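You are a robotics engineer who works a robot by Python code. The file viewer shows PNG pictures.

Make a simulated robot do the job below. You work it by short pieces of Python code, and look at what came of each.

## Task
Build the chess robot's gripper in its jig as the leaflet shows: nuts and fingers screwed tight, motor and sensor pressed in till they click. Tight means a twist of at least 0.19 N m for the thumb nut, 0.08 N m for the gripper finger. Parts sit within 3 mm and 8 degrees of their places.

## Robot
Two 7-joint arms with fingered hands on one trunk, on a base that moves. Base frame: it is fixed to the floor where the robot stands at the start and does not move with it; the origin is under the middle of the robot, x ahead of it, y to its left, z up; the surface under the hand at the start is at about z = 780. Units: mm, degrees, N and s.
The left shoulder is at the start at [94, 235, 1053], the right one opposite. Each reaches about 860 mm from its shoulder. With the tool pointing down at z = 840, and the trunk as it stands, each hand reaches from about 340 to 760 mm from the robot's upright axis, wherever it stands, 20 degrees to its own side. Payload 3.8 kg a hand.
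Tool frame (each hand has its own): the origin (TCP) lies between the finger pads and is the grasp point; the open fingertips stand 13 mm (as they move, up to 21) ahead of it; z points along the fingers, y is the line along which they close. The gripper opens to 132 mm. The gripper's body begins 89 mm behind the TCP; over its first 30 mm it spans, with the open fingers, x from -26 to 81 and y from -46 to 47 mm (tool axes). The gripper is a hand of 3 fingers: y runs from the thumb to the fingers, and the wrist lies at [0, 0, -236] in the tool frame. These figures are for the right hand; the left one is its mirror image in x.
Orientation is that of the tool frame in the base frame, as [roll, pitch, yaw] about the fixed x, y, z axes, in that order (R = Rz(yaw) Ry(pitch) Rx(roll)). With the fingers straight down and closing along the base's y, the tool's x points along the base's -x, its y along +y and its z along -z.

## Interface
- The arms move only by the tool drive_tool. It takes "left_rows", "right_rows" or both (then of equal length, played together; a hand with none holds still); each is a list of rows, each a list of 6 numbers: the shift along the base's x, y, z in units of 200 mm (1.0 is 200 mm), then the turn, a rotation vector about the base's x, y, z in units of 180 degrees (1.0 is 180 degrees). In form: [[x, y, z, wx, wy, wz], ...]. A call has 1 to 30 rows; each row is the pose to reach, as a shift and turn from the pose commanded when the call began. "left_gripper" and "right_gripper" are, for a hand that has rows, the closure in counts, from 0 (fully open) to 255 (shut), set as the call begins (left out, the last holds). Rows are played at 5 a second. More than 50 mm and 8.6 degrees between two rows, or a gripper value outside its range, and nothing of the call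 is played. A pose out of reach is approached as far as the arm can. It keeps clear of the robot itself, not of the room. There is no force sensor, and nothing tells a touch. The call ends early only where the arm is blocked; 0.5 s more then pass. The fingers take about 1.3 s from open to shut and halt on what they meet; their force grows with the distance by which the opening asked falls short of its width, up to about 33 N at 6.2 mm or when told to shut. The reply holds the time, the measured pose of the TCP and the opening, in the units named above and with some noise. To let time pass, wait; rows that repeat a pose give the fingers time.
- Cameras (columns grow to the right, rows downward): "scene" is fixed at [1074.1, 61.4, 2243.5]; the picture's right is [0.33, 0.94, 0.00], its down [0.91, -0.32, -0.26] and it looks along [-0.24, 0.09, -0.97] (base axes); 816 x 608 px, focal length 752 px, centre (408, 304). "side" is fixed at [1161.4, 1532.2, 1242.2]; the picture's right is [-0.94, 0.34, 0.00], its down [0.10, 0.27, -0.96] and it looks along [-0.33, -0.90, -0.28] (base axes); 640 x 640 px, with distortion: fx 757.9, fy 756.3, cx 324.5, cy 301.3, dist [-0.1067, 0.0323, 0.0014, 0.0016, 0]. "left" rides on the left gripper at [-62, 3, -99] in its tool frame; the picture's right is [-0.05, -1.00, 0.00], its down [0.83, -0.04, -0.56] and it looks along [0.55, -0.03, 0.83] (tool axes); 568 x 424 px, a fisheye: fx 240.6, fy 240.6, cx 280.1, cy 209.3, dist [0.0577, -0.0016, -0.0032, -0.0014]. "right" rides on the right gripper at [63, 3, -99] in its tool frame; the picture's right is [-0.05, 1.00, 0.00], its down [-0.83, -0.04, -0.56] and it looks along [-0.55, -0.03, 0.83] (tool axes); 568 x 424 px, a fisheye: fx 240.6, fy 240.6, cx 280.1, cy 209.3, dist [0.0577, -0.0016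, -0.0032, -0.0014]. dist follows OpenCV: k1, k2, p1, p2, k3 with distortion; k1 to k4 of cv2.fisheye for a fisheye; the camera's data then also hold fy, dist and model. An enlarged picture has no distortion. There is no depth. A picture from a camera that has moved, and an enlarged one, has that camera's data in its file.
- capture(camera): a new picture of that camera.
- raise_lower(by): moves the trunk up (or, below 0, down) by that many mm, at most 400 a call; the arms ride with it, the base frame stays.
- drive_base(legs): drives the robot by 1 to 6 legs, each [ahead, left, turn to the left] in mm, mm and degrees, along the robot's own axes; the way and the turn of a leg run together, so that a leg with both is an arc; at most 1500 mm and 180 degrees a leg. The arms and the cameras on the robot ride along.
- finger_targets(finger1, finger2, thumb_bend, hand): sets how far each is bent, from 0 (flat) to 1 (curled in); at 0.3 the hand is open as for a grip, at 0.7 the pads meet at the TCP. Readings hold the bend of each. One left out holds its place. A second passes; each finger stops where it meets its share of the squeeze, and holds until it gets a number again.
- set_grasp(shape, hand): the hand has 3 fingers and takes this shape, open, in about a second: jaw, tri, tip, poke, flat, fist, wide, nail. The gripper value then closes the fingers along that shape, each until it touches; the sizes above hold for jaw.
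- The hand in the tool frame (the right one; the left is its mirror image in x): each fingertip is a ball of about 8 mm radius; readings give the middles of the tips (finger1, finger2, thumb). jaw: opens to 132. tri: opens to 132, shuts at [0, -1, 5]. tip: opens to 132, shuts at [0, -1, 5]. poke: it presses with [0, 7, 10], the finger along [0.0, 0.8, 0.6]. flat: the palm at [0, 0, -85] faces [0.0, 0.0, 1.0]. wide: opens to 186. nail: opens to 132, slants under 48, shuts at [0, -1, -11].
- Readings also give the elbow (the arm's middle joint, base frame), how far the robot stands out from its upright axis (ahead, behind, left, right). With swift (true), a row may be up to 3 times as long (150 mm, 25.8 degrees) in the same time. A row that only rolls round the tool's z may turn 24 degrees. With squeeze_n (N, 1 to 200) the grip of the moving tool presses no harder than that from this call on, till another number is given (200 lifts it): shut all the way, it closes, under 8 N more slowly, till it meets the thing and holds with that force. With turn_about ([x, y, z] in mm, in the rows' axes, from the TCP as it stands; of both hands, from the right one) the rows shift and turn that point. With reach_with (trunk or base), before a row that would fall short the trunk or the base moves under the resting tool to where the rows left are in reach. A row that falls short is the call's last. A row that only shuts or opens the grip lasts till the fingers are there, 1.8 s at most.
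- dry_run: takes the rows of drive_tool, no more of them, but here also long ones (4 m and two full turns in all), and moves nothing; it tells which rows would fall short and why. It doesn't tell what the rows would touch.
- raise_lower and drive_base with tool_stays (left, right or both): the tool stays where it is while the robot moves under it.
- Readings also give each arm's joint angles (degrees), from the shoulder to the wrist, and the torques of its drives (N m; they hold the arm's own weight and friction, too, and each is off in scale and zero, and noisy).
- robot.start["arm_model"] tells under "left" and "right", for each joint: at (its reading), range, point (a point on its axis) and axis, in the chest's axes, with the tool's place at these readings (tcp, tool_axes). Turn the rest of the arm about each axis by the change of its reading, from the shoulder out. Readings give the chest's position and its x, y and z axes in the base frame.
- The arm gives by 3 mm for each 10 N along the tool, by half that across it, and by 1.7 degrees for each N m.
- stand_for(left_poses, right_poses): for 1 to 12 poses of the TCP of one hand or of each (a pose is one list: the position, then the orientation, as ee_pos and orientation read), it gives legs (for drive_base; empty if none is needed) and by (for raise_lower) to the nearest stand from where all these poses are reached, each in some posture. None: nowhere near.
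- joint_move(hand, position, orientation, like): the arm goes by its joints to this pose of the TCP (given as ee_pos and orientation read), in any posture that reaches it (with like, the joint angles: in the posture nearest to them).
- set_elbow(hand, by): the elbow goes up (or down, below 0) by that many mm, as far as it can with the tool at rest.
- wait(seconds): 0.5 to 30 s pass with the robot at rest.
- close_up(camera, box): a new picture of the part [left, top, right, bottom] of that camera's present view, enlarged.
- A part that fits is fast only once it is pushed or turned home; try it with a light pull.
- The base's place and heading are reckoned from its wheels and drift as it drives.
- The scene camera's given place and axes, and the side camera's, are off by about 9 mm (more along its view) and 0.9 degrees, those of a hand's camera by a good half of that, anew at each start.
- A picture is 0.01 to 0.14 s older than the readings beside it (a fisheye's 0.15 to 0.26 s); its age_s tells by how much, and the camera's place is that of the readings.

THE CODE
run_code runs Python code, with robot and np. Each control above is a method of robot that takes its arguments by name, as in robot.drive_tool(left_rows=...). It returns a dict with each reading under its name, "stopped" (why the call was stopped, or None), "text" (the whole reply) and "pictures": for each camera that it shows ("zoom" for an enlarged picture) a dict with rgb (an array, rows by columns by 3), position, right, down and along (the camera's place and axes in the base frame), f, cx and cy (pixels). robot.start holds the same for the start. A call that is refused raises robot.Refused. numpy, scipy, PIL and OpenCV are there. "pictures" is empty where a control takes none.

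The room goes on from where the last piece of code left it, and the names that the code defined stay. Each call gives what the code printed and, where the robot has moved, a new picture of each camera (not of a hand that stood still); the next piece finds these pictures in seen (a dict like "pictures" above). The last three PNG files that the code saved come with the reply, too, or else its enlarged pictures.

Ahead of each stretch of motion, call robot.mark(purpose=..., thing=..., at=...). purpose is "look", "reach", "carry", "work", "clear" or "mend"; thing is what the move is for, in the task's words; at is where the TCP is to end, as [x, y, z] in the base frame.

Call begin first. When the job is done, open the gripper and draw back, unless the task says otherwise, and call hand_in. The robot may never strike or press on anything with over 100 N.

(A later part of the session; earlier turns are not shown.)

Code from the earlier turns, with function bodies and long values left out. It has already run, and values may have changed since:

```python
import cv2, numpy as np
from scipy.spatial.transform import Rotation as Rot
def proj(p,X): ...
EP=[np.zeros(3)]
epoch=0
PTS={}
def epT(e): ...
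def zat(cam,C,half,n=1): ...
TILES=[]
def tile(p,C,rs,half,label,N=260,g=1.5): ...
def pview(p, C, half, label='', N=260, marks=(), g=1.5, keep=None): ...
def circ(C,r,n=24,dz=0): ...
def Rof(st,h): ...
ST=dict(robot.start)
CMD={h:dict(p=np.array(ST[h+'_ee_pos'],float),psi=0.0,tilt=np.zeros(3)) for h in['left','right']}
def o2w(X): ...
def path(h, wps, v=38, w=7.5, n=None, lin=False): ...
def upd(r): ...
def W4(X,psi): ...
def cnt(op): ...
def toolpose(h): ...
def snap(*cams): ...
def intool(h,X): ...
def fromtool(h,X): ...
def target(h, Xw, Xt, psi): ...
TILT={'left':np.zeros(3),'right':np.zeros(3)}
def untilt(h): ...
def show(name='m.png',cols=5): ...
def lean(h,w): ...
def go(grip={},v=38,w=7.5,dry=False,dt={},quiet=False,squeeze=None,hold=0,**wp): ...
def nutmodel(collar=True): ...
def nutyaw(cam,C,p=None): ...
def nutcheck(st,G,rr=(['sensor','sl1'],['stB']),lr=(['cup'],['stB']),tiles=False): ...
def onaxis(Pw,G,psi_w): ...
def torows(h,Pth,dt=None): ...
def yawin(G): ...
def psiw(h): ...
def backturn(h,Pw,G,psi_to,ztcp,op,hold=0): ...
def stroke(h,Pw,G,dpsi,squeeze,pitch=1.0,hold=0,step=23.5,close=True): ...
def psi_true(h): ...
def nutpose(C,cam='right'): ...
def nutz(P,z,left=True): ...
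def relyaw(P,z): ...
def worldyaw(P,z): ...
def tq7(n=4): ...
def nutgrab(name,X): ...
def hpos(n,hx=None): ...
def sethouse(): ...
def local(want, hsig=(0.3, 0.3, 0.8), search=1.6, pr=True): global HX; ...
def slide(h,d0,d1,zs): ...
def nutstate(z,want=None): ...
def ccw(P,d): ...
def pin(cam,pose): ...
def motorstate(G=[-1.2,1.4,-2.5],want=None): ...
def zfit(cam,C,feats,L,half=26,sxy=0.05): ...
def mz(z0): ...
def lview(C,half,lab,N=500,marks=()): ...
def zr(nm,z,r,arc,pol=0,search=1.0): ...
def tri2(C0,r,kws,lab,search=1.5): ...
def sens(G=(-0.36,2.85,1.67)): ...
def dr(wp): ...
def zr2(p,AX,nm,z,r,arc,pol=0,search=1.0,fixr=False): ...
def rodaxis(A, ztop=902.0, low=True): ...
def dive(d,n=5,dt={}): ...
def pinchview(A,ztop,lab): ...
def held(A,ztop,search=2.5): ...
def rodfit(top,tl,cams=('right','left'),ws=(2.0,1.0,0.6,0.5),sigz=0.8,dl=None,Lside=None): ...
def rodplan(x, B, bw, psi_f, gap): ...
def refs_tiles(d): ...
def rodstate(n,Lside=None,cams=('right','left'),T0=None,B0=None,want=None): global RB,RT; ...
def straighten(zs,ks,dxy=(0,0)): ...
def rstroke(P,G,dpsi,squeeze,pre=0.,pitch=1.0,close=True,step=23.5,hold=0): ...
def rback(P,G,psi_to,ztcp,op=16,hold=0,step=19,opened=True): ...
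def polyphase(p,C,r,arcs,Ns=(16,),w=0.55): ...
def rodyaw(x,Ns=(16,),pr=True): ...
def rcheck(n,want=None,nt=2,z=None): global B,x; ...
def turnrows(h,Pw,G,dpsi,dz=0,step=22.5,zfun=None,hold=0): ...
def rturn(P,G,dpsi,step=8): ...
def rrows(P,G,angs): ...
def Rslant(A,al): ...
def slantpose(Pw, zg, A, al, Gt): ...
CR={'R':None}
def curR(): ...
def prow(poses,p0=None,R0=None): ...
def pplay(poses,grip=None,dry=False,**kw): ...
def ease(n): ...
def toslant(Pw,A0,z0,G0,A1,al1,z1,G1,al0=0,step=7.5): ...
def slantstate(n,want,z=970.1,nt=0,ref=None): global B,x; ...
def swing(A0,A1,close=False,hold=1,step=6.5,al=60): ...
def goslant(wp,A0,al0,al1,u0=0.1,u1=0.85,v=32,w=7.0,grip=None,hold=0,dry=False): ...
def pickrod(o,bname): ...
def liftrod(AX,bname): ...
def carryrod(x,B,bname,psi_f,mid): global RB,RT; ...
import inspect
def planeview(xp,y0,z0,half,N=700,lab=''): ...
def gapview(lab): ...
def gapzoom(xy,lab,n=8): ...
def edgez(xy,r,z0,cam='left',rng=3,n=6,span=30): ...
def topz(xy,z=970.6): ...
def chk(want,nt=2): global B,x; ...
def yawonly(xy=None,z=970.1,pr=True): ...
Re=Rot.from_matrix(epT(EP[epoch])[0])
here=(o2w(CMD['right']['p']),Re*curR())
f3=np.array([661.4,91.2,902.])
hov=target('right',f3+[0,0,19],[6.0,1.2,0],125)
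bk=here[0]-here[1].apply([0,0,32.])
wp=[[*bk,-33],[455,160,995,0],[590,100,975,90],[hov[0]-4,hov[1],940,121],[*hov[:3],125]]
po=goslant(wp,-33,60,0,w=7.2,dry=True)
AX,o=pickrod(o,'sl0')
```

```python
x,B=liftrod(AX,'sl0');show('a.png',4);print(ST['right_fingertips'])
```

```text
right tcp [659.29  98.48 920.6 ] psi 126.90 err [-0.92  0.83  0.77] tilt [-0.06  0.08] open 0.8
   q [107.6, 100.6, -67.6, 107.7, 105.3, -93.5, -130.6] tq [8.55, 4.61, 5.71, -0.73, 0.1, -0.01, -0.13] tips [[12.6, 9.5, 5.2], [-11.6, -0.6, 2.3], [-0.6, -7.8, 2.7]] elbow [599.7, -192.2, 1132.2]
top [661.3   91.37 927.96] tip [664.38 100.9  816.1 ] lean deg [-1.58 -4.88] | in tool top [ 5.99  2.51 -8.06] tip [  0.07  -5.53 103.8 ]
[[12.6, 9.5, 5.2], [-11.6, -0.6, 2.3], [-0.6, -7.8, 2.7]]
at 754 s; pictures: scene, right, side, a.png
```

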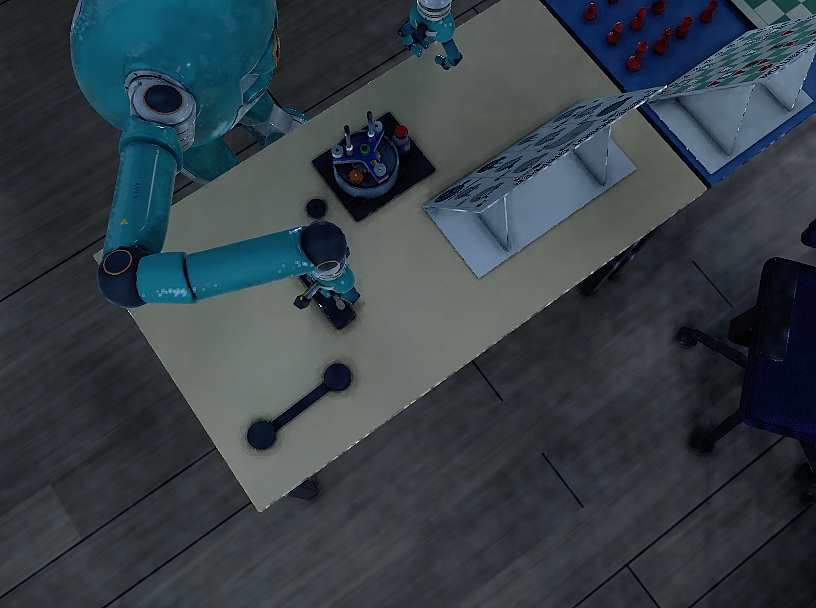

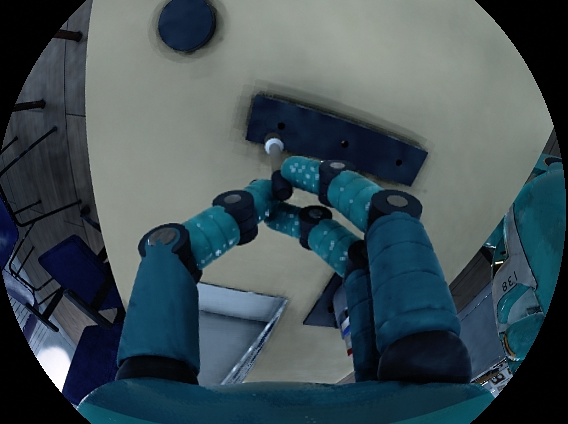

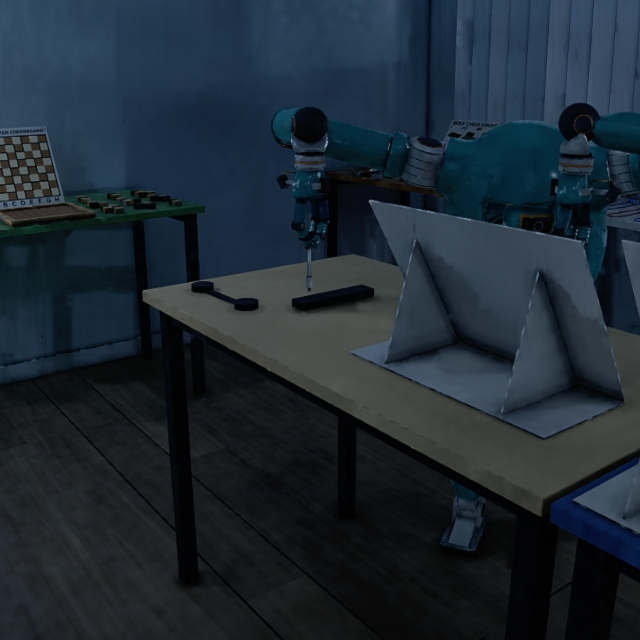

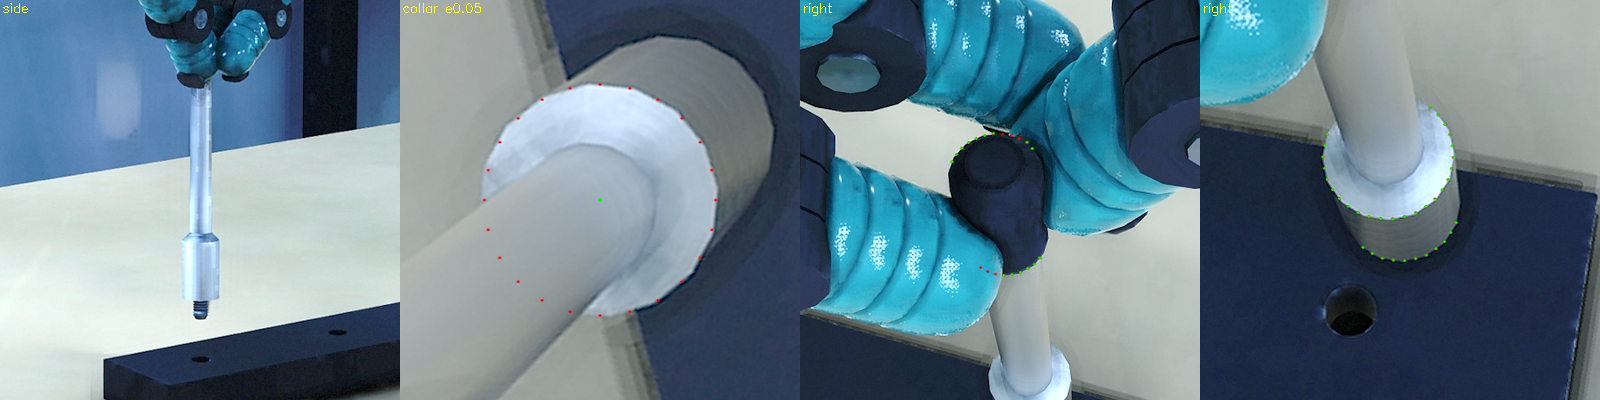

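```python
RT=intool('right',x[:3]);RB=intool('right',B)
Bh=fromtool('right',[2.9,-2.0,104.2]);xh=x.copy();xh[:3]=fromtool('right',[5.7,2.2,-8.0])
hov,wt=rodplan(xh,Bh,PTS['sl0'],205,17);print(hov,wt)
c=o2w(CMD['right']['p']);ps=psiw('right');k=lambda u:ps+(205-ps)*u
wp=[[c[0]-7,c[1]+6,c[2]+30,k(0.05)],[585,148,998,k(0.4)],[470,218,1004,k(0.85)],[hov[0]+4,hov[1]-2.5,997,k(0.99)],[*hov,205]]
p=path('right',[W4(q[:3],q[3]) for q in wp],28,7.5);t=robot.dry_run(right_rows=torows('right',p,wt))['text'];print(len(p),t[:200])
if 'every row' not in t: raise RuntimeError('dry')
go(right=wp,v=28,w=7.5,dt=lean('right',wt),hold=4)
snap('right','left');TILES.clear()
refs_tiles({'right':['nA','nB','nC','sl0','sensor'],'left':['nA','nB','nC','sl0','sensor']});show('a.png',5)
Bw=fromtool('right',[2.9,-2.0,104.2]);print(Bw)
p=zat('left',Bw+[0,0,30],55,n=3);pview(p,Bw+[0,0,30],55,'left',N=700,g=2,marks=[circ(Bw,2,8),circ(PTS['sl0'],3.2,12)])
p=zat('right',Bw+[0,0,10],30,n=3);pview(p,Bw+[0,0,10],28,'right',N=700,g=2,marks=[circ(Bw,2,8),circ(PTS['sl0'],3.2,12)])
show('b.png',2)
```

```text
[411.89 251.25 987.27] [-2.47  0.8   0.  ]
16 every row is in reach
right fingertips at the last pose, as now bent (base frame): [[409.0, 242.0, 983.0], [383.0, 241.0, 985.0], [391.0, 253.0, 984.0]]
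right tcp [410.23 252.12 987.1 ] psi 206.75 err [-1.69  0.81 -0.17] tilt [ 2.24 -1.33] open 0.2
   q [125.5, 58.5, -61.2, 112.4, 110.7, -105.6, -158.6] tq [14.0, 3.94, 5.64, -1.17, 0.09, -0.11, -0.12] tips [[11.6, 1.2, 3.3], [-11.9, 0.6, 2.6], [0.4, -5.3, 2.1]] elbow [582.4, 38.2, 1146.5]
[416.73 251.68 882.76]
at 758 s; pictures: scene, right, side, a.png, b.png
```

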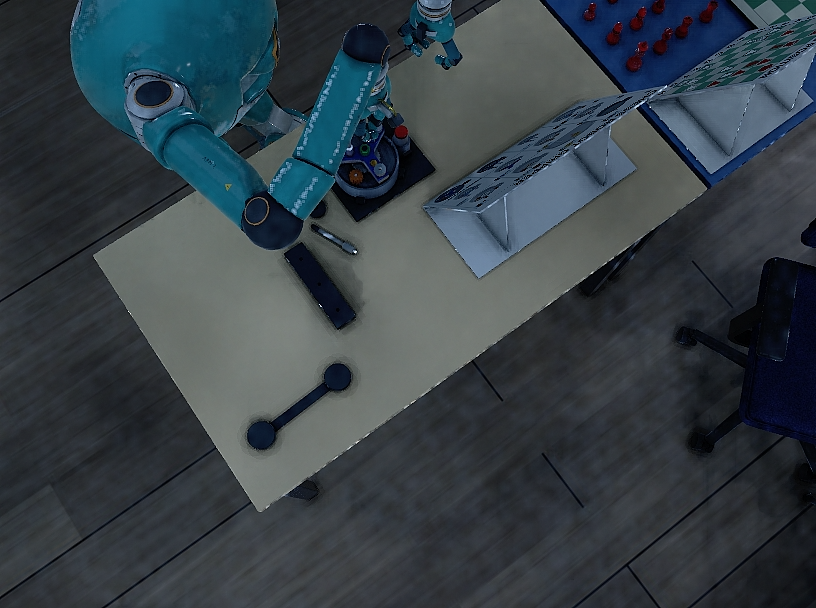

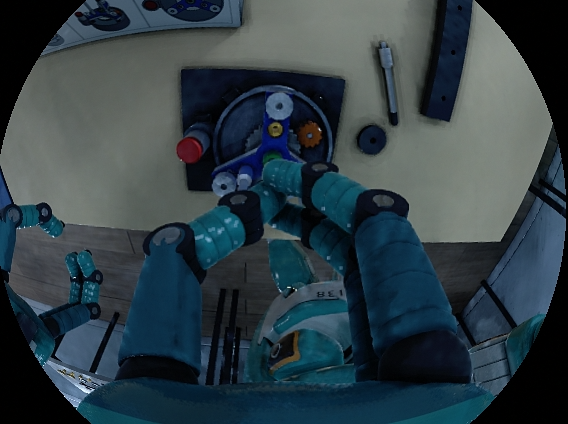

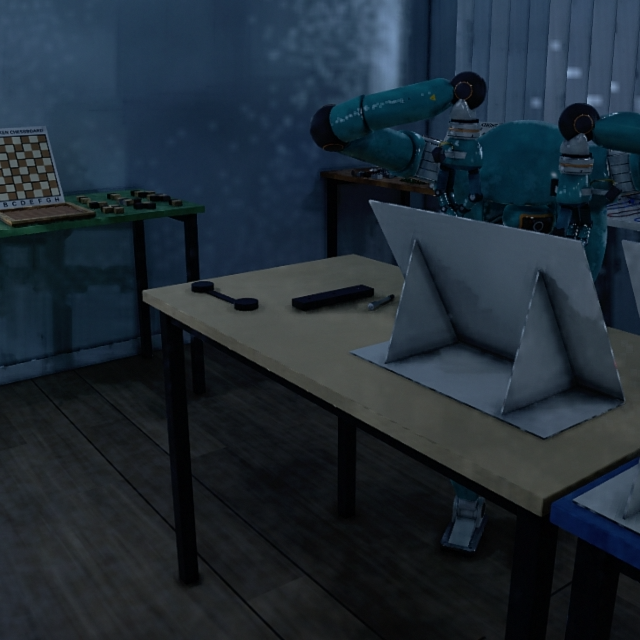

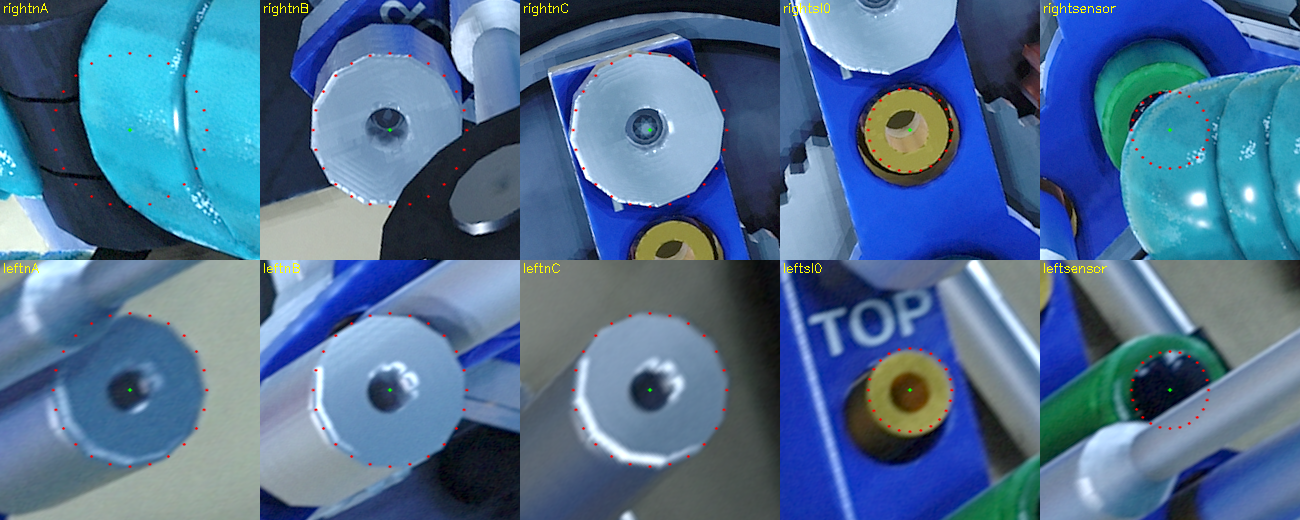

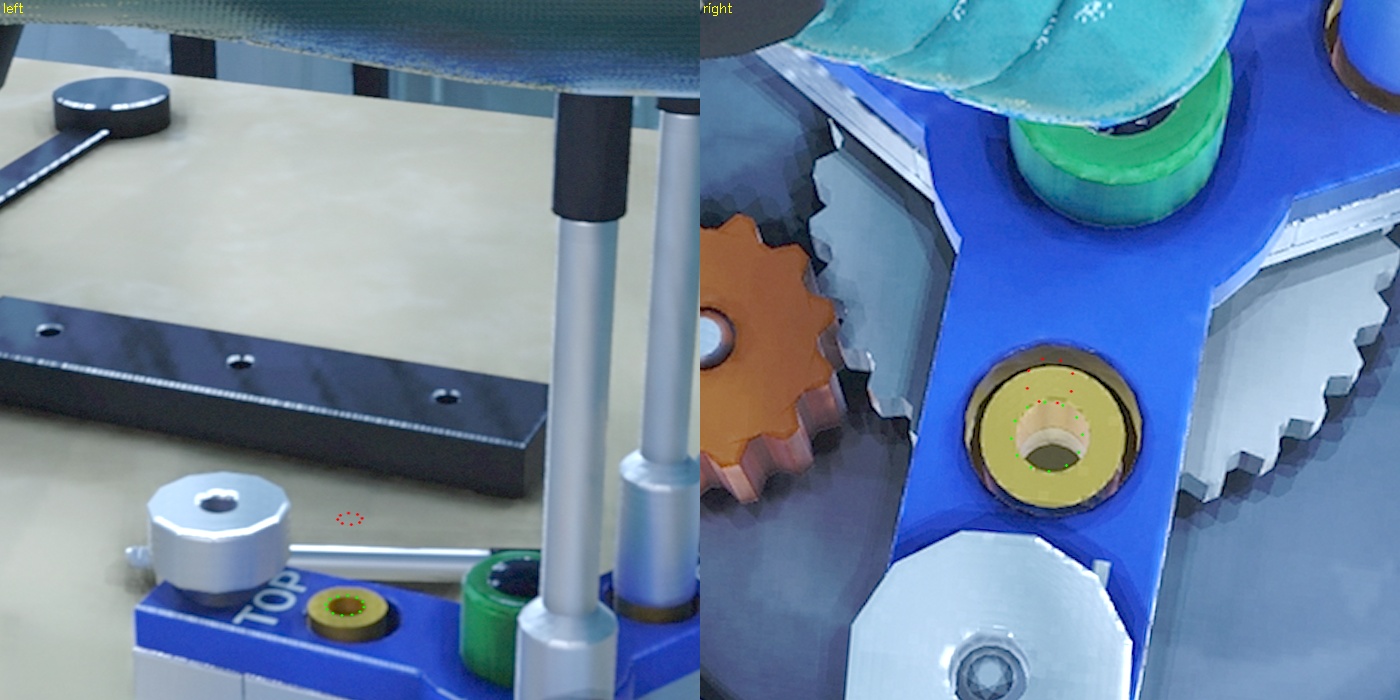

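```python
TILES.clear();snap('right','scene','side','left')
C=np.array([530,140,786.])
for cam in ['right','scene','side']:
    p=zat(cam,C,110,n=4);tile(p,C,[],100,cam,N=660,g=1.6)
show('a.png',3)
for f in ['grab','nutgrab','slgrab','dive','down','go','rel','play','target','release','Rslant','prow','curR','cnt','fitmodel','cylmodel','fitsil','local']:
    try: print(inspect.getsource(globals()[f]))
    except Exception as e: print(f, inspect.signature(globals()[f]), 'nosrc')
print(ST['left_fingertips'])
```

```text
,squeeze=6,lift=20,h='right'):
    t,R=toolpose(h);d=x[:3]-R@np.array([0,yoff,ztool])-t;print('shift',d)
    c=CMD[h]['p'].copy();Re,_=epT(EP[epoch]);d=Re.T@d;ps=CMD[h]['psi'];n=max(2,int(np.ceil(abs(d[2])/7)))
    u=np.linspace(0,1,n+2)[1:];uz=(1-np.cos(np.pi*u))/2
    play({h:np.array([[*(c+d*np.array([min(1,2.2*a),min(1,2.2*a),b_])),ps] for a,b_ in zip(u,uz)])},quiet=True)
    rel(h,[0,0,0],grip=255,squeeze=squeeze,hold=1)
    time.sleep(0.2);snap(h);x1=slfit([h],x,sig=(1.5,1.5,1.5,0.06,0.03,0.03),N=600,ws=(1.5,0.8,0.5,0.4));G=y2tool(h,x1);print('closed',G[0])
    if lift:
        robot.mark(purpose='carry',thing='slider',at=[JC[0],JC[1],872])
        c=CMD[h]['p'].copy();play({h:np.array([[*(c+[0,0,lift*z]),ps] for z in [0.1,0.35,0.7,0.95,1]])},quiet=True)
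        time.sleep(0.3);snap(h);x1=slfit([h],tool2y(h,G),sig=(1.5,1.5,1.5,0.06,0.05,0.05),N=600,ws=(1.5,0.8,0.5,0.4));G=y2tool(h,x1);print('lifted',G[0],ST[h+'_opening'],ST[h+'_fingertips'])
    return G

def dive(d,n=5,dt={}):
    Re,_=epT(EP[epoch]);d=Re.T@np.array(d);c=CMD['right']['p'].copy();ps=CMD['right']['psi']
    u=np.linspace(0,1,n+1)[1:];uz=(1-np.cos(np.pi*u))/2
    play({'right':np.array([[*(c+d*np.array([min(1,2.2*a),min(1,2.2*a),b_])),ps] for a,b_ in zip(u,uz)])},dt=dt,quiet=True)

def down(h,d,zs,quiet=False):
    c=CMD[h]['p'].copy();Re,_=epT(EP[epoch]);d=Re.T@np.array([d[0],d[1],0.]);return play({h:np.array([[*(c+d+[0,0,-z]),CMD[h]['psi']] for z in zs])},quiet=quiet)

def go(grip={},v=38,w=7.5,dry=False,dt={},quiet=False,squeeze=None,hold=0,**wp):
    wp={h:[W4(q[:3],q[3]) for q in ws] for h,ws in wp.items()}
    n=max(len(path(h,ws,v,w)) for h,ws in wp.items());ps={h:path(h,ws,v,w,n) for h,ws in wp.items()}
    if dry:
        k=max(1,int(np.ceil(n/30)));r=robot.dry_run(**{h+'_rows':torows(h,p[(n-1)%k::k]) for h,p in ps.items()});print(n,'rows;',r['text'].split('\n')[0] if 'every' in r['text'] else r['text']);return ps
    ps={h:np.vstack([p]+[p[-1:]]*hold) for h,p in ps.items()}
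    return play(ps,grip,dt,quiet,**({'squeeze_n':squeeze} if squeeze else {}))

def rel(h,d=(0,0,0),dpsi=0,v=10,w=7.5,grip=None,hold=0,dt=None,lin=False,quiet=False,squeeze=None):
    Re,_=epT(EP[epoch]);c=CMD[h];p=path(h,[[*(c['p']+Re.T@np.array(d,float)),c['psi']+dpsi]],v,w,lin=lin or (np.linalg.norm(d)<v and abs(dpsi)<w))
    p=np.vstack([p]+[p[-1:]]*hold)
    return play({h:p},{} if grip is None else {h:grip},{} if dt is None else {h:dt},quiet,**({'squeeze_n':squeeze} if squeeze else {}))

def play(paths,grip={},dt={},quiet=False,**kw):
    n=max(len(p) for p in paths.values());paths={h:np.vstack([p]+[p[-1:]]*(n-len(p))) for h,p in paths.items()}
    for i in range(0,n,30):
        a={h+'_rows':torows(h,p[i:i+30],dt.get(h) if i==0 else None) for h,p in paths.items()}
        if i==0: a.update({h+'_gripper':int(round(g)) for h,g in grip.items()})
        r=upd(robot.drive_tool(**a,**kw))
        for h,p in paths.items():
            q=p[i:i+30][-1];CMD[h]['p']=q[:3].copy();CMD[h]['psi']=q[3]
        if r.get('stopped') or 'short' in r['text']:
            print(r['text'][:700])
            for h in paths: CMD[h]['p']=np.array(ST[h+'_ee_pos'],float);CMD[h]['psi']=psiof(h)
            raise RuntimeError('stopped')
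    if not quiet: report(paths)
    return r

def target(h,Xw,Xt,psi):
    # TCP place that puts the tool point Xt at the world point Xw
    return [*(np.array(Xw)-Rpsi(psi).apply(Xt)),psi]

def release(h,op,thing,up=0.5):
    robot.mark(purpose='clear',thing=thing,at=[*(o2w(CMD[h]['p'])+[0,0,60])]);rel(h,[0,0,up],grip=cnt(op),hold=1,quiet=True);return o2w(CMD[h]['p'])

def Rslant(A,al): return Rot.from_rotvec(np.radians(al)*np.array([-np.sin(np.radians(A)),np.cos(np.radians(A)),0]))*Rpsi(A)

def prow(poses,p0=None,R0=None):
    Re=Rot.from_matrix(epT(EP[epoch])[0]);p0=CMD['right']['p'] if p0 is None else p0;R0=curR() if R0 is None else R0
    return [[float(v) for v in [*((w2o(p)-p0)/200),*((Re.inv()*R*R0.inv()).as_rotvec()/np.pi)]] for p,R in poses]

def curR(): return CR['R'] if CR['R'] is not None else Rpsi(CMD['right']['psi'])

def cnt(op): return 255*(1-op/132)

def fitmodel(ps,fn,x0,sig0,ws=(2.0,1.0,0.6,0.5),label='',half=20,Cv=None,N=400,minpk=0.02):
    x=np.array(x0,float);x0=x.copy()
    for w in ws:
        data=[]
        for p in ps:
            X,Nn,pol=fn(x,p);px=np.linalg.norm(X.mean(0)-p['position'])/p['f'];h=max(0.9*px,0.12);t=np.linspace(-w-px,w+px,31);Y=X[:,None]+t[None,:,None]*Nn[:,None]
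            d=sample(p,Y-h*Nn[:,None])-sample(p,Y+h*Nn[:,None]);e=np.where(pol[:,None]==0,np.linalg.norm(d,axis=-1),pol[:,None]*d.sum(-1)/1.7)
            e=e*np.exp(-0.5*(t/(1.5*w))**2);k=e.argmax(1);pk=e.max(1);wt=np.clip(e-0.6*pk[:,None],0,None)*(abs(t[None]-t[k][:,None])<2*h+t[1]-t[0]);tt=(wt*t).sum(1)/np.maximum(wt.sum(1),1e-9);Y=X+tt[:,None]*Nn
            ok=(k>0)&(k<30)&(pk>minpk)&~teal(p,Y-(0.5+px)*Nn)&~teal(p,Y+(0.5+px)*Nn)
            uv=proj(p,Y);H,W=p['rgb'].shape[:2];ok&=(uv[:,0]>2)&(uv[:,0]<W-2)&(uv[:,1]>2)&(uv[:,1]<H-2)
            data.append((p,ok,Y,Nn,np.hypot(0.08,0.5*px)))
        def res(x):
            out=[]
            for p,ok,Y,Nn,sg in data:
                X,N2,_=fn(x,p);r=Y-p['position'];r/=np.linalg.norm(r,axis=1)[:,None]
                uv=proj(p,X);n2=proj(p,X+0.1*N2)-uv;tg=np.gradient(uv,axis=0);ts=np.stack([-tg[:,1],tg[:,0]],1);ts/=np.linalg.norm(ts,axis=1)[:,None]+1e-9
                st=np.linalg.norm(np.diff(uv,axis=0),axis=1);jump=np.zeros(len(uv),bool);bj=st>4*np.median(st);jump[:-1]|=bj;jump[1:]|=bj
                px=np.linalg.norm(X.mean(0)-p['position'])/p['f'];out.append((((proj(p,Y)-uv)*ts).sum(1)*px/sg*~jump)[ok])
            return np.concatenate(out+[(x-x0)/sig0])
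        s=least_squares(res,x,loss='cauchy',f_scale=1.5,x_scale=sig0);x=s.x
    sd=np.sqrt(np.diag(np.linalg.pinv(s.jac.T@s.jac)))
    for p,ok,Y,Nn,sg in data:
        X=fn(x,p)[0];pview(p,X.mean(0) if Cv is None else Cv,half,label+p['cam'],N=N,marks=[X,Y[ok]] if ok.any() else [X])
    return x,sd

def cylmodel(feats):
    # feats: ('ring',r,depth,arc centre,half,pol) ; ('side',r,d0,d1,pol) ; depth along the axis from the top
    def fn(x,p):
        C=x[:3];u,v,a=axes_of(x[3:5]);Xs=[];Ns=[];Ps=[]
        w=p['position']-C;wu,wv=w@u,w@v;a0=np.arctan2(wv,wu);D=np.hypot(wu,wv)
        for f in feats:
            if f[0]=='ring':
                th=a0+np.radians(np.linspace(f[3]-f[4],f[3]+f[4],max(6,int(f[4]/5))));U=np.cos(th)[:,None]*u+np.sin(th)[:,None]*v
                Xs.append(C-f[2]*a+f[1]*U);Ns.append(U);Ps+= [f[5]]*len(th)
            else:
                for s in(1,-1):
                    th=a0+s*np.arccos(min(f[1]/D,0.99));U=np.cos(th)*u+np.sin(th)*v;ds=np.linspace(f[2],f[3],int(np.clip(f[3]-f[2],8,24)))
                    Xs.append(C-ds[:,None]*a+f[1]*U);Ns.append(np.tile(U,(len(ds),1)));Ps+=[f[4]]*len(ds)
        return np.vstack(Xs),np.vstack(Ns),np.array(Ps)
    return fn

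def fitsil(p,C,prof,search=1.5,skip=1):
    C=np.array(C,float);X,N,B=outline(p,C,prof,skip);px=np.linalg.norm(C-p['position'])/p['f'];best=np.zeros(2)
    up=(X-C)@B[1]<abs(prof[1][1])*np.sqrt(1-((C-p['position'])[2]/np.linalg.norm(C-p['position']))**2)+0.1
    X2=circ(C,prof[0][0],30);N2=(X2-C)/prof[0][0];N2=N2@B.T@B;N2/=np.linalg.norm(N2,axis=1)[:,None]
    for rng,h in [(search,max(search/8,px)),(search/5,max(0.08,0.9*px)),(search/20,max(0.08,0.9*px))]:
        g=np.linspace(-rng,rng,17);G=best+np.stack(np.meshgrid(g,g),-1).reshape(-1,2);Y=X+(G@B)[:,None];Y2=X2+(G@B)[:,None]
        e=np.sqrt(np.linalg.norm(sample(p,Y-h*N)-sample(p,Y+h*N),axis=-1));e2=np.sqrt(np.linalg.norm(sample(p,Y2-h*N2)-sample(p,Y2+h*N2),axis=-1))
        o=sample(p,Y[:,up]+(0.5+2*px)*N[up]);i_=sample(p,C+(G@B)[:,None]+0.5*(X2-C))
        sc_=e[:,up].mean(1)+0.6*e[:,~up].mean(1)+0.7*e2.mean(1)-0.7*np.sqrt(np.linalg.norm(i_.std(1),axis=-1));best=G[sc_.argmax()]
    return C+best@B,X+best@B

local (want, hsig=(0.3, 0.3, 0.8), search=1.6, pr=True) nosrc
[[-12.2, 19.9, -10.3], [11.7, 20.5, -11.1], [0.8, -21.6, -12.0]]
at 758 s; pictures: a.png
```

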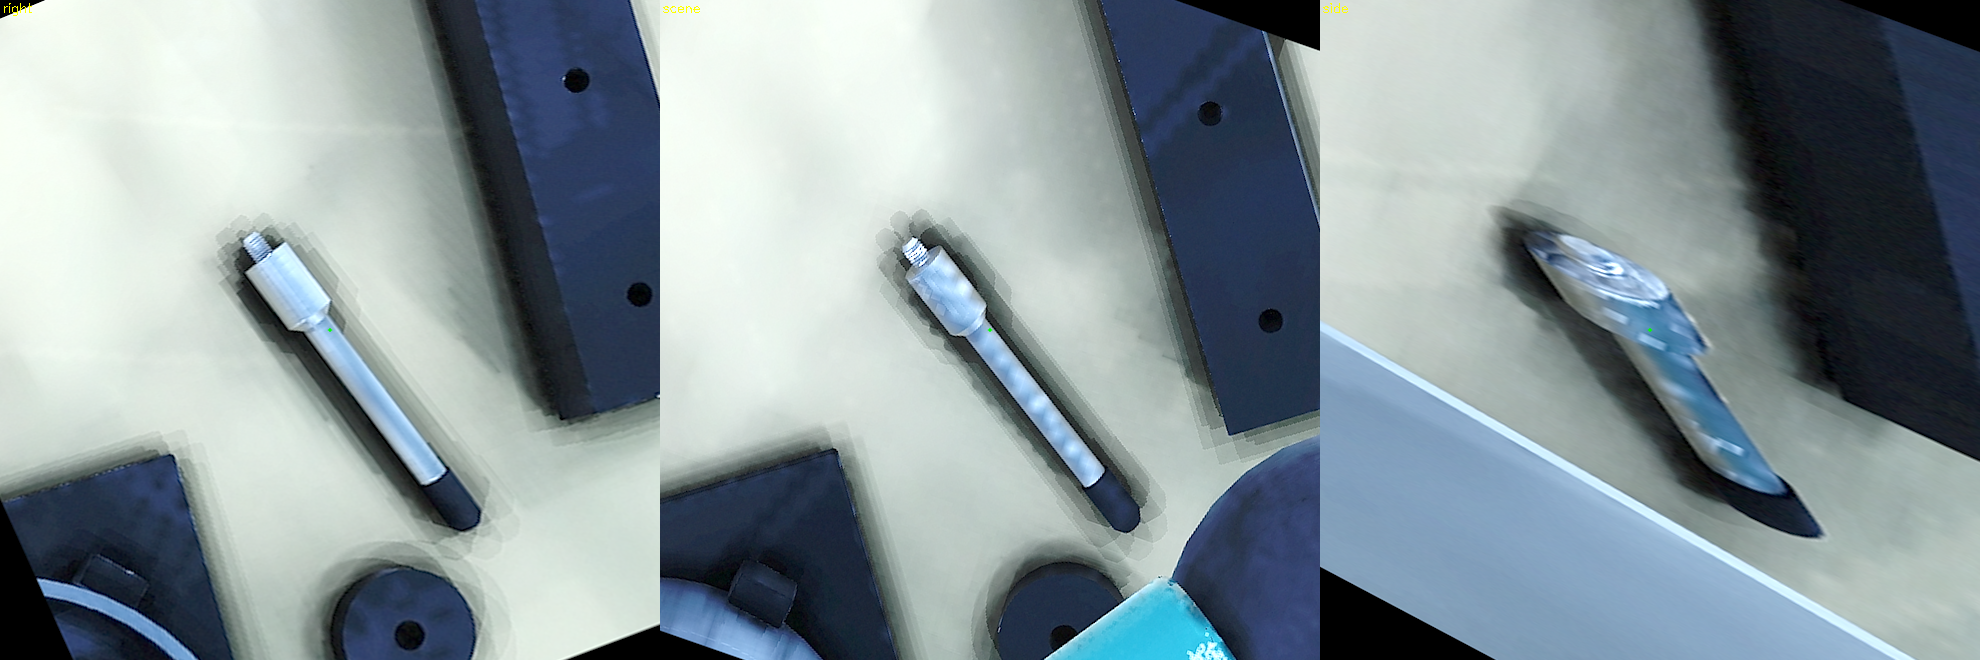

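```python
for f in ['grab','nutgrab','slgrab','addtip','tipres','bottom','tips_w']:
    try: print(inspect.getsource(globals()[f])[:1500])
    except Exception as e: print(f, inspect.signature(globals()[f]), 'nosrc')
TILES.clear();snap('left')
def planeview(h,xp,y0,z0,half,N=700,lab='',step=5):
    C=fromtool(h,[xp,y0,z0]);p=zat(h,C,half*1.3,n=3)
    yy,zz=np.meshgrid(np.linspace(y0-half,y0+half,N),np.linspace(z0-half,z0+half,N));t,R=toolpose(h)
    X=t+np.stack([np.full_like(yy,xp),yy,zz],-1).reshape(-1,3)@R.T
    uv=proj(p,X).reshape(N,N,2).astype(np.float32);im=np.clip(cv2.remap(np.asarray(p['rgb'],np.float32),uv[...,0],uv[...,1],cv2.INTER_CUBIC),0,255)
    im=np.ascontiguousarray(((im/max(np.percentile(im,99.5),30)).clip(0,1)**(1/2)*255).astype(np.uint8))
    f=lambda y,z:(int((y-y0+half)/(2*half)*N),int((z-z0+half)/(2*half)*N))
    for y in range(-90,91,step): cv2.line(im,f(y,z0-half),f(y,z0-half+2),(255,255,0),1);cv2.putText(im,str(y),(f(y,0)[0]+2,12),0,0.4,(255,0,0),1)
    for z in range(-90,91,step): cv2.line(im,f(y0-half,z),f(y0-half+2,z),(255,255,0),1);cv2.putText(im,str(z),(2,f(0,z)[1]-2),0,0.4,(255,0,0),1)
    cv2.putText(im,lab,(30,30),0,0.6,(255,0,0),2);TILES.append(im)
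p=zat('left',fromtool('left',[0,0,-15]),50,n=3);pview(p,fromtool('left',[0,0,-15]),48,'left hand',N=900,g=2)
snap('right');C=fromtool('left',[0,0,-25]);p=zat('right',C,60,n=4);pview(p,C,55,'from right cam',N=900,g=2)
show('a.png',2)
```

```text
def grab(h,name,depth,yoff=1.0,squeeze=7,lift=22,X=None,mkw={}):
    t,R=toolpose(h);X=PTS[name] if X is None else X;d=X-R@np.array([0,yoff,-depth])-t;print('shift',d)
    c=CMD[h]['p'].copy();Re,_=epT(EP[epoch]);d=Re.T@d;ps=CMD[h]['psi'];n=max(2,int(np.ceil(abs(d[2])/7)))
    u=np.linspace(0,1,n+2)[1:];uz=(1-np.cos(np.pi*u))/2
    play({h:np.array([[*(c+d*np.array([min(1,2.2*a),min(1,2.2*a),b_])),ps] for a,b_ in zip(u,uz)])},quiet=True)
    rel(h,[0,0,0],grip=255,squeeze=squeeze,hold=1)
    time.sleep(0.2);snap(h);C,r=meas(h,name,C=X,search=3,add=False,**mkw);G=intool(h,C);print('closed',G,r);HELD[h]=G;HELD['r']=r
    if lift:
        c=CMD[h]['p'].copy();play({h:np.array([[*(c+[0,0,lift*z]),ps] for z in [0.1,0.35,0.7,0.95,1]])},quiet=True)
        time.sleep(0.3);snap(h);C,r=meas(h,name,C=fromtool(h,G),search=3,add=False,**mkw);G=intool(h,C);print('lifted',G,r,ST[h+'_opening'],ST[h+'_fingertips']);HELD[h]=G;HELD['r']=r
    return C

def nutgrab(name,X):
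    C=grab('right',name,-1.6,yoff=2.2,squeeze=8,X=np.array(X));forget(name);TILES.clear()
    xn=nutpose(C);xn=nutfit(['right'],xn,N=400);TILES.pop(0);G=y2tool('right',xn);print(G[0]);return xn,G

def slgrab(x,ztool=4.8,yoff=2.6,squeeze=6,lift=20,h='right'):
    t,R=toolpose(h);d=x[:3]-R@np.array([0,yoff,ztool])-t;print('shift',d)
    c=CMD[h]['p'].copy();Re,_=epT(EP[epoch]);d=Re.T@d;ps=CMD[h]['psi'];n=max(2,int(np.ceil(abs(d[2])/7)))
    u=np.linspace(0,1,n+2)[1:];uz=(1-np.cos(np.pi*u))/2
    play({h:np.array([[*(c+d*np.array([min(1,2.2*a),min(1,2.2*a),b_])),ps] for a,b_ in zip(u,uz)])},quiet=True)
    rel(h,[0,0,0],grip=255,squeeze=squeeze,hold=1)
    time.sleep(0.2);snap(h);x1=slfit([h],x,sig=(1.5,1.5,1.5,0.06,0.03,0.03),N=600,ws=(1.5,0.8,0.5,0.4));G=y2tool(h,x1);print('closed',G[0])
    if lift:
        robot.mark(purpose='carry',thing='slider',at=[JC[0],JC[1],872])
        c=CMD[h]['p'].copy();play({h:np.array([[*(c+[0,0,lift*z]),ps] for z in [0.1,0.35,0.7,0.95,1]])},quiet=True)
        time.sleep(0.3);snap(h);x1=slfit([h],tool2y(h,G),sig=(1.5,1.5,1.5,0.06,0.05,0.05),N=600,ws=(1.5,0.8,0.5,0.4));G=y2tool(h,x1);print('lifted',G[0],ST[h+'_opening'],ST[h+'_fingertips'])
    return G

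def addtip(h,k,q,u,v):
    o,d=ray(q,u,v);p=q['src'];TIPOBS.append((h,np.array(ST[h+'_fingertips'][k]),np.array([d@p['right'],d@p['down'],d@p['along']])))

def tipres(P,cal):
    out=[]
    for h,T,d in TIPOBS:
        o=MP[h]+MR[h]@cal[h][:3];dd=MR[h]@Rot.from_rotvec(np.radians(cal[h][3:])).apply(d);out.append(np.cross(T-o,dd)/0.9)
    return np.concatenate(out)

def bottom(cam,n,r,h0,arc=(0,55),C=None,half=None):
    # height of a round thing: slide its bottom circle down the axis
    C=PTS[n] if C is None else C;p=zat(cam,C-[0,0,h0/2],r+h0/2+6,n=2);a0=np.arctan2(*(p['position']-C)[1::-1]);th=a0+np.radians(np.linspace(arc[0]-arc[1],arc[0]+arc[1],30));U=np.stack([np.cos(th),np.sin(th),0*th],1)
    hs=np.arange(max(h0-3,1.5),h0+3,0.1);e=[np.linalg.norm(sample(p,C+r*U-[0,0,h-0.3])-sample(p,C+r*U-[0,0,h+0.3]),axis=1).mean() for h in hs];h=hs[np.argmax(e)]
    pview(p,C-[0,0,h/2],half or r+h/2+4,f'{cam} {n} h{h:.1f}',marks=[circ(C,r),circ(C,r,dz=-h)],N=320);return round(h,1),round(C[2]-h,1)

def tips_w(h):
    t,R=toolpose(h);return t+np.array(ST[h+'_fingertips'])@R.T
at 758 s; pictures: a.png
```

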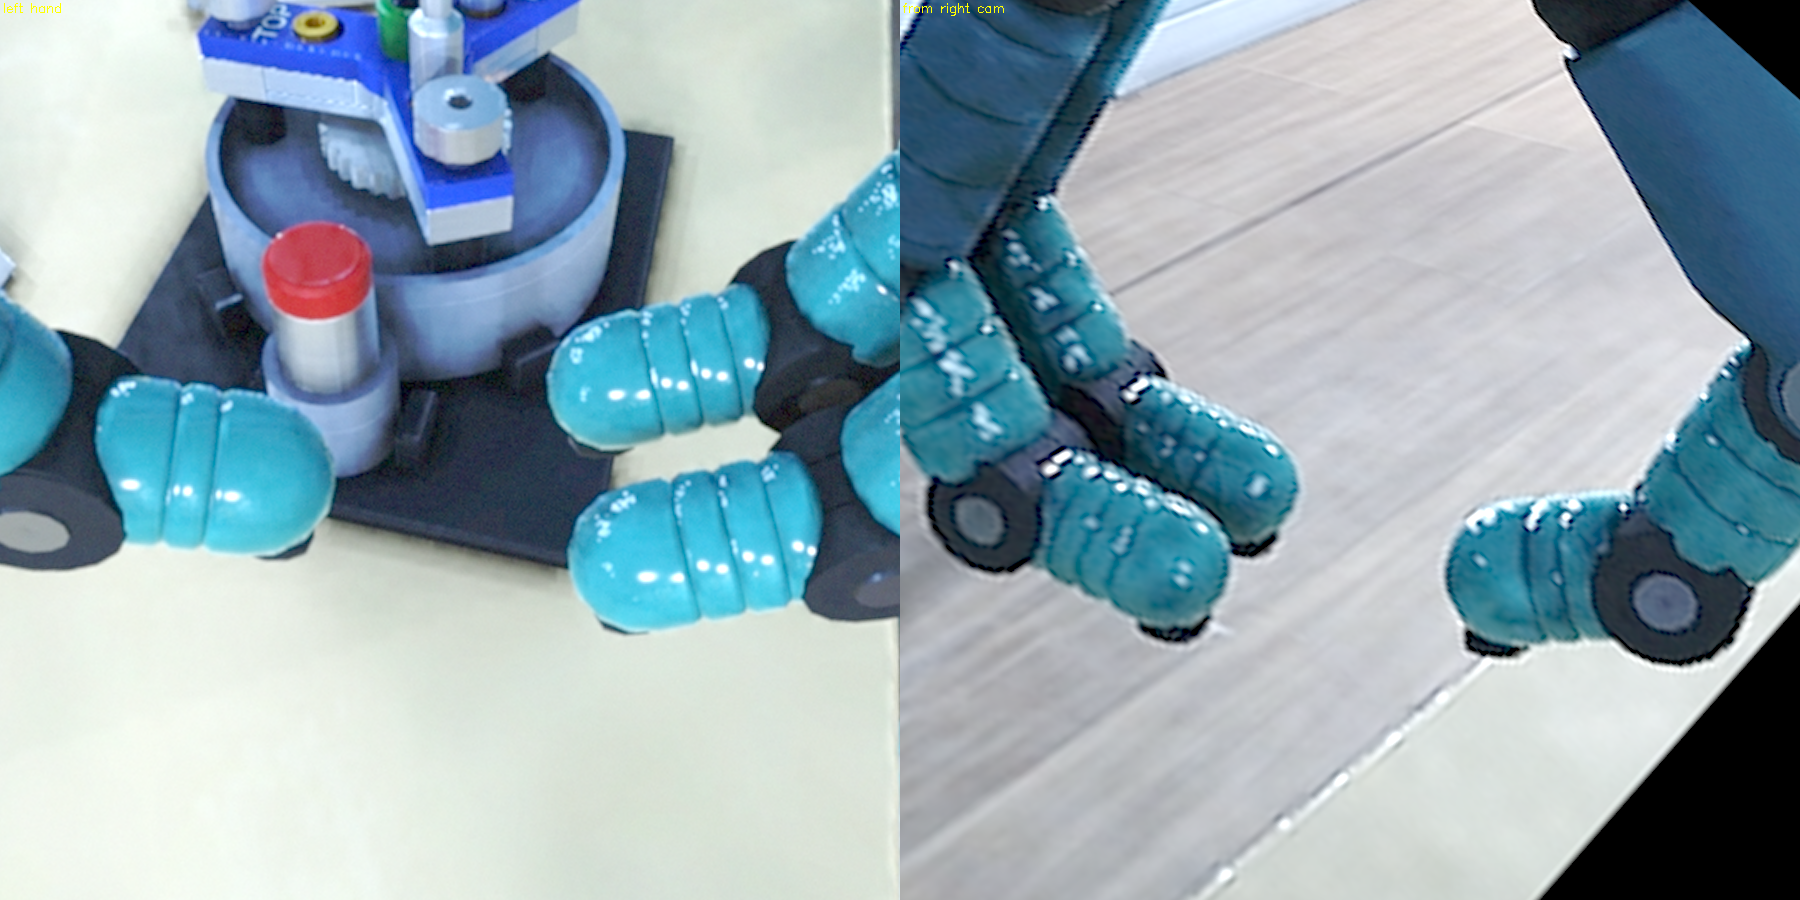

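```python
import linecache
ks=sorted([k for k in linecache.cache if k.startswith('code')],key=lambda k:int(k[4:]))
print(len(ks),ks[:3],ks[-3:])
hit=[k for k in ks if any('nail' in l for l in linecache.getlines(k))];print(hit)
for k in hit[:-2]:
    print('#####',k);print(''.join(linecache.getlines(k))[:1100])
```

```text
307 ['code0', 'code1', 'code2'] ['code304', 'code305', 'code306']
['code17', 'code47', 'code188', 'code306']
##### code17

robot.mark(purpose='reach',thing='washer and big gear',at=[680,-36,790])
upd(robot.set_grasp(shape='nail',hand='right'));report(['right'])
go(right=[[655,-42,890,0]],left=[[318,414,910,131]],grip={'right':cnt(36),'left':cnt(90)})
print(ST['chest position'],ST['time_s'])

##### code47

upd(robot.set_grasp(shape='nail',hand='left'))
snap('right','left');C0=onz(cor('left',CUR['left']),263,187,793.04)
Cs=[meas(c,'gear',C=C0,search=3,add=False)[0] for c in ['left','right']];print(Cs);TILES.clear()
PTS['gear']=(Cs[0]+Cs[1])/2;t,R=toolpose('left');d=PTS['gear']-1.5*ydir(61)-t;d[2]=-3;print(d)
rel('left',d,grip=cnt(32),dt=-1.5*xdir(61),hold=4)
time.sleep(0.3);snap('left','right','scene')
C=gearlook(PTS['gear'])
at 758 s; pictures: none, as the robot has not moved
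```

```python
TOP=np.array([470.3,97.6,785.]);TIP=np.array([558.8,163.6,788.]);ax=(TIP-TOP)/np.linalg.norm(TIP-TOP);psr=np.degrees(np.arctan2(ax[1],ax[0]));print(psr)
Gp=TOP+60*ax;print(Gp,TILT,CR)
P=PTS['sl0'].copy();GN0=np.array([0,0,-8.])
Re=Rot.from_matrix(epT(EP[epoch])[0])
def seq(keys,n=4):
    out=[]
    for (p0,A0,l0),(p1,A1,l1) in zip(keys,keys[1:]):
        for u in (np.arange(n)+1)/n: out.append((np.array(p0)+(np.array(p1)-p0)*u,Rslant(A0+(A1-A0)*u,l0+(l1-l0)*u)))
    return out
c=o2w(CMD['right']['p'])
for A1,A2 in [(0,-35),(-15,-45)]:
    e1=slantpose(P,945,A1,90,GN0)[0];e2=slantpose(P,912,A1,90,GN0)[0];e3=slantpose(P,912,A2,90,GN0)[0]
    keys=[(c,205,0),([*Gp[:2],850],psr,0),([*Gp[:2],778],psr,0),([*Gp[:2],850],psr,0),([490,190,945],A1,80),(e1,A1,90),(e2,A1,90),(e3,A2,90)]
    po=seq(keys);print(robot.dry_run(right_rows=prow(po))['text'][:600])
print(robot.start['arm_model']['right'])
```

```text
36.71420297604627
[518.38 133.46 786.63] {'left': array([0., 0., 0.]), 'right': array([-2.12,  1.49,  0.  ])} {'R': None}
right hand would fall short: row 14, 15, 16, 17, 18, 19, 20, 21, 22, 23, 24, 25, 26, 27, 28 (row 14: joint 7 at its end (1 is at the shoulder); short by 14.0 mm and 176.0 degrees; another posture of the arm reaches the last pose; with reach_with the robot looks for a place from which the rows are in reach)
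right fingertips at the last pose, as now bent (base frame): [[392.0, 254.0, 924.0], [390.0, 253.0, 900.0], [389.0, 248.0, 912.0]]
right hand would fall short: row 13 (row 13: joint 7 at its end (1 is at the shoulder); short by 15.0 mm and 187.0 degrees; another posture of the arm reaches the last pose; with reach_with the robot looks for a place from which the rows are in reach)
right fingertips at the last pose, as now bent (base frame): [[393.0, 255.0, 924.0], [392.0, 255.0, 900.0], [389.0, 250.0, 912.0]]
{'at': [128.38, 61.07, -44.89, 116.43, 125.24, -115.17, 6.94], 'range': [[-66.0, 170.0], [-23.0, 147.0], [-147.0, 147.0], [2.0, 144.0], [-164.0, 164.0], [-115.0, 115.0], [-172.0, 172.0]], 'point': [[20.0, -173.9, 0.0], [36.0, -233.1, 31.6], [90.6, -284.4, 92.8], [216.5, -382.1, 255.3], [201.9, -300.8, 311.2], [140.8, -119.0, 375.7], [167.5, -119.0, 327.7]], 'axis': [[0.0, -0.9553, 0.2955], [0.6209, -0.2316, -0.7489], [0.565, -0.5299, 0.6324], [-0.8231, -0.4145, 0.3882], [-0.302, 0.8984, 0.3188], [0.8677, 0.1206, 0.4823], [0.4859, 0.0001, -0.874]], 'slides': [False, False, False, False, False, False, False], 'tcp': [255.7, -119.0, 169.2], 'tool_axes': [[-0.874, 0.0002, -0.4859], [0.0001, 1.0, 0.0002], [0.4859, 0.0001, -0.874]]}
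at 758 s; pictures: scene, side
```

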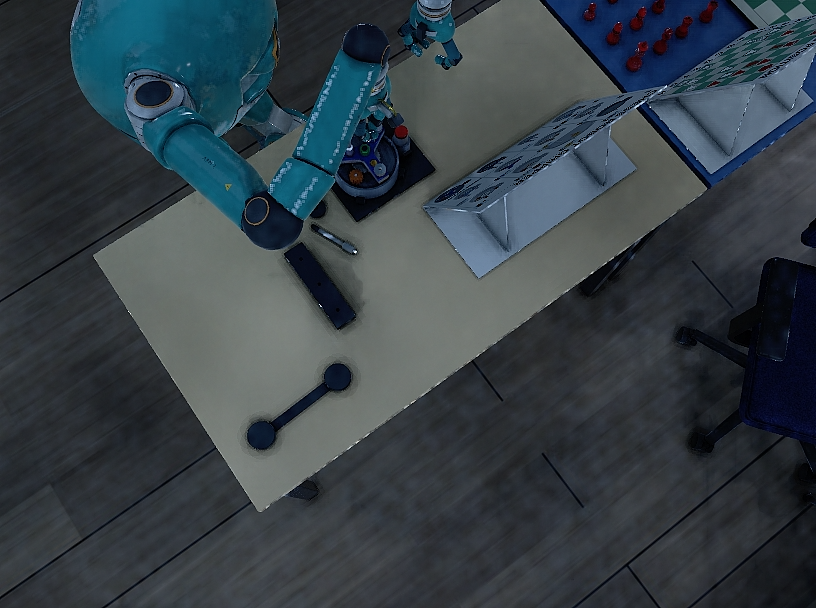

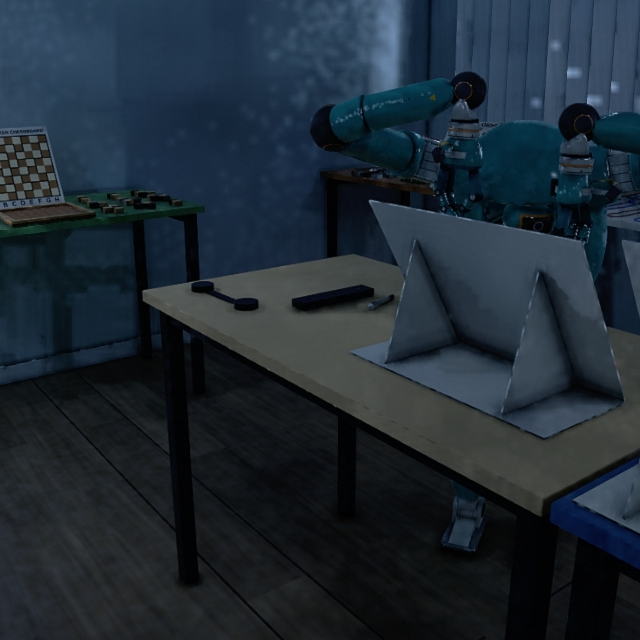

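```python
def unwrap(rows):
    out=[];pv=np.zeros(3)
    for r in rows:
        v=np.array(r[3:]);n=np.linalg.norm(v)
        if n>1e-6:
            w=v-2*v/n
            if np.linalg.norm(w-pv)<np.linalg.norm(v-pv): v=w
        pv=v;out.append([*r[:3],*[float(q) for q in v]])
    return out
print(CMD['right']['psi'],Rof(ST,'right').as_rotvec(),(curR()).as_rotvec())
for A1,A2 in [(10,-35),(0,-35),(-15,-45)]:
    e1=slantpose(P,945,A1,90,GN0)[0];e2=slantpose(P,912,A1,90,GN0)[0];e3=slantpose(P,912,A2,90,GN0)[0]
    keys=[(c,205,0),([*Gp[:2],850],psr,0),([*Gp[:2],778],psr,0),([*Gp[:2],850],psr,0),([490,190,945],A1,80),(e1,A1,90),(e2,A1,90),(e3,A2,90)]
    po=seq(keys);print(robot.dry_run(right_rows=unwrap(prow(po)))['text'][:600])
```

```text
207.01095374574393 [3.03 0.72 0.05] [ 3.05  0.73 -0.  ]
every row is in reach
right fingertips at the last pose, as now bent (base frame): [[392.0, 254.0, 924.0], [390.0, 253.0, 900.0], [389.0, 248.0, 912.0]]
every row is in reach
right fingertips at the last pose, as now bent (base frame): [[392.0, 254.0, 924.0], [390.0, 253.0, 900.0], [389.0, 248.0, 912.0]]
every row is in reach
right fingertips at the last pose, as now bent (base frame): [[393.0, 255.0, 924.0], [392.0, 255.0, 900.0], [389.0, 250.0, 912.0]]
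at 758 s; pictures: scene, side
```

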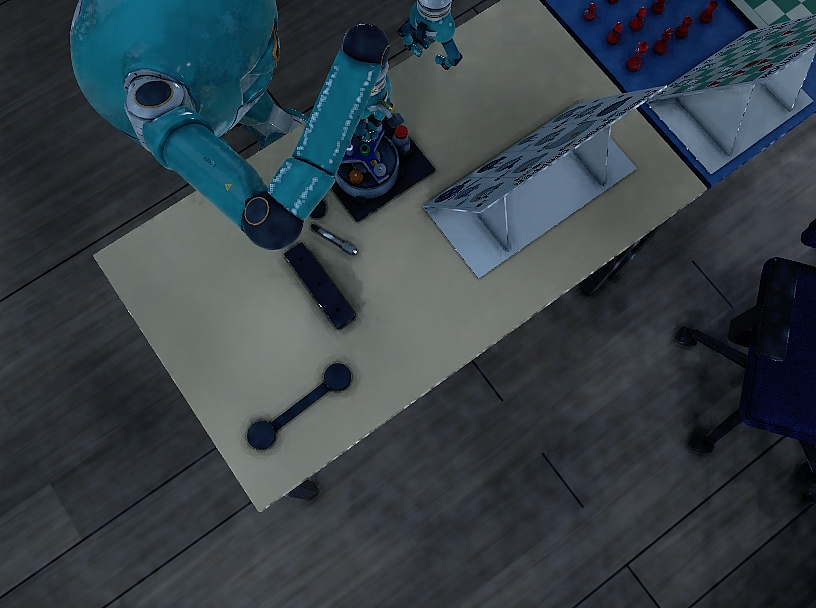

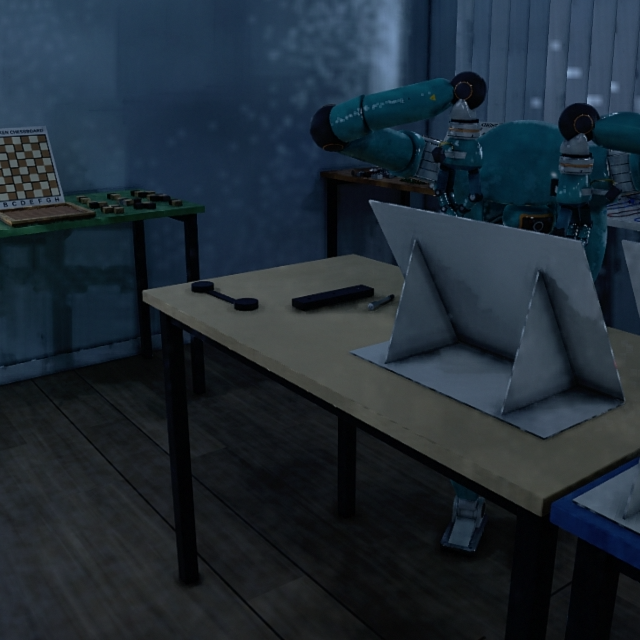

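```python
robot.mark(purpose='mend',thing='gripper finger',at=[float(Gp[0]),float(Gp[1]),778.])
wp=[[428,240,999,198],[478,178,965,130],[514,138,880,55],[Gp[0],Gp[1],825,psr+1],[Gp[0],Gp[1],806,psr]]
go(right=wp,v=30,w=7.8,dry=True)
upd(robot.set_grasp(shape='nail',hand='right'));print(ST['right_fingertips'])
go(right=wp,v=30,w=7.8,grip={'right':cnt(18)},dt=untilt('right'),hold=4)
snap('right','side','scene');TILES.clear()
p=zat('right',Gp,75,n=3);tile(p,Gp,[],70,'right',N=900,g=1.6)
p=zat('side',Gp+[0,0,20],75,n=3);pview(p,Gp+[0,0,20],70,'side',N=900,g=1.6);show('a.png',2)
```

```text
25 rows; every row is in reach
[[12.5, 70.2, 7.3], [-11.5, 67.9, 8.3], [-0.5, -69.9, 5.8]]
right tcp [517.63 133.58 805.8 ] psi 38.50 err [-0.75  0.09 -0.2 ] tilt [ 0.19 -0.23] open 17.4
   q [109.0, 89.9, -82.0, 132.0, 93.3, -77.5, -9.9] tq [10.07, 4.73, 4.92, -0.26, 0.11, -0.01, -0.15] tips [[12.3, 17.2, -10.6], [-12.3, 16.5, -10.8], [0.6, -17.7, -11.9]] elbow [618.9, -135.7, 1106.6]
at 765 s; pictures: scene, right, side, a.png
```

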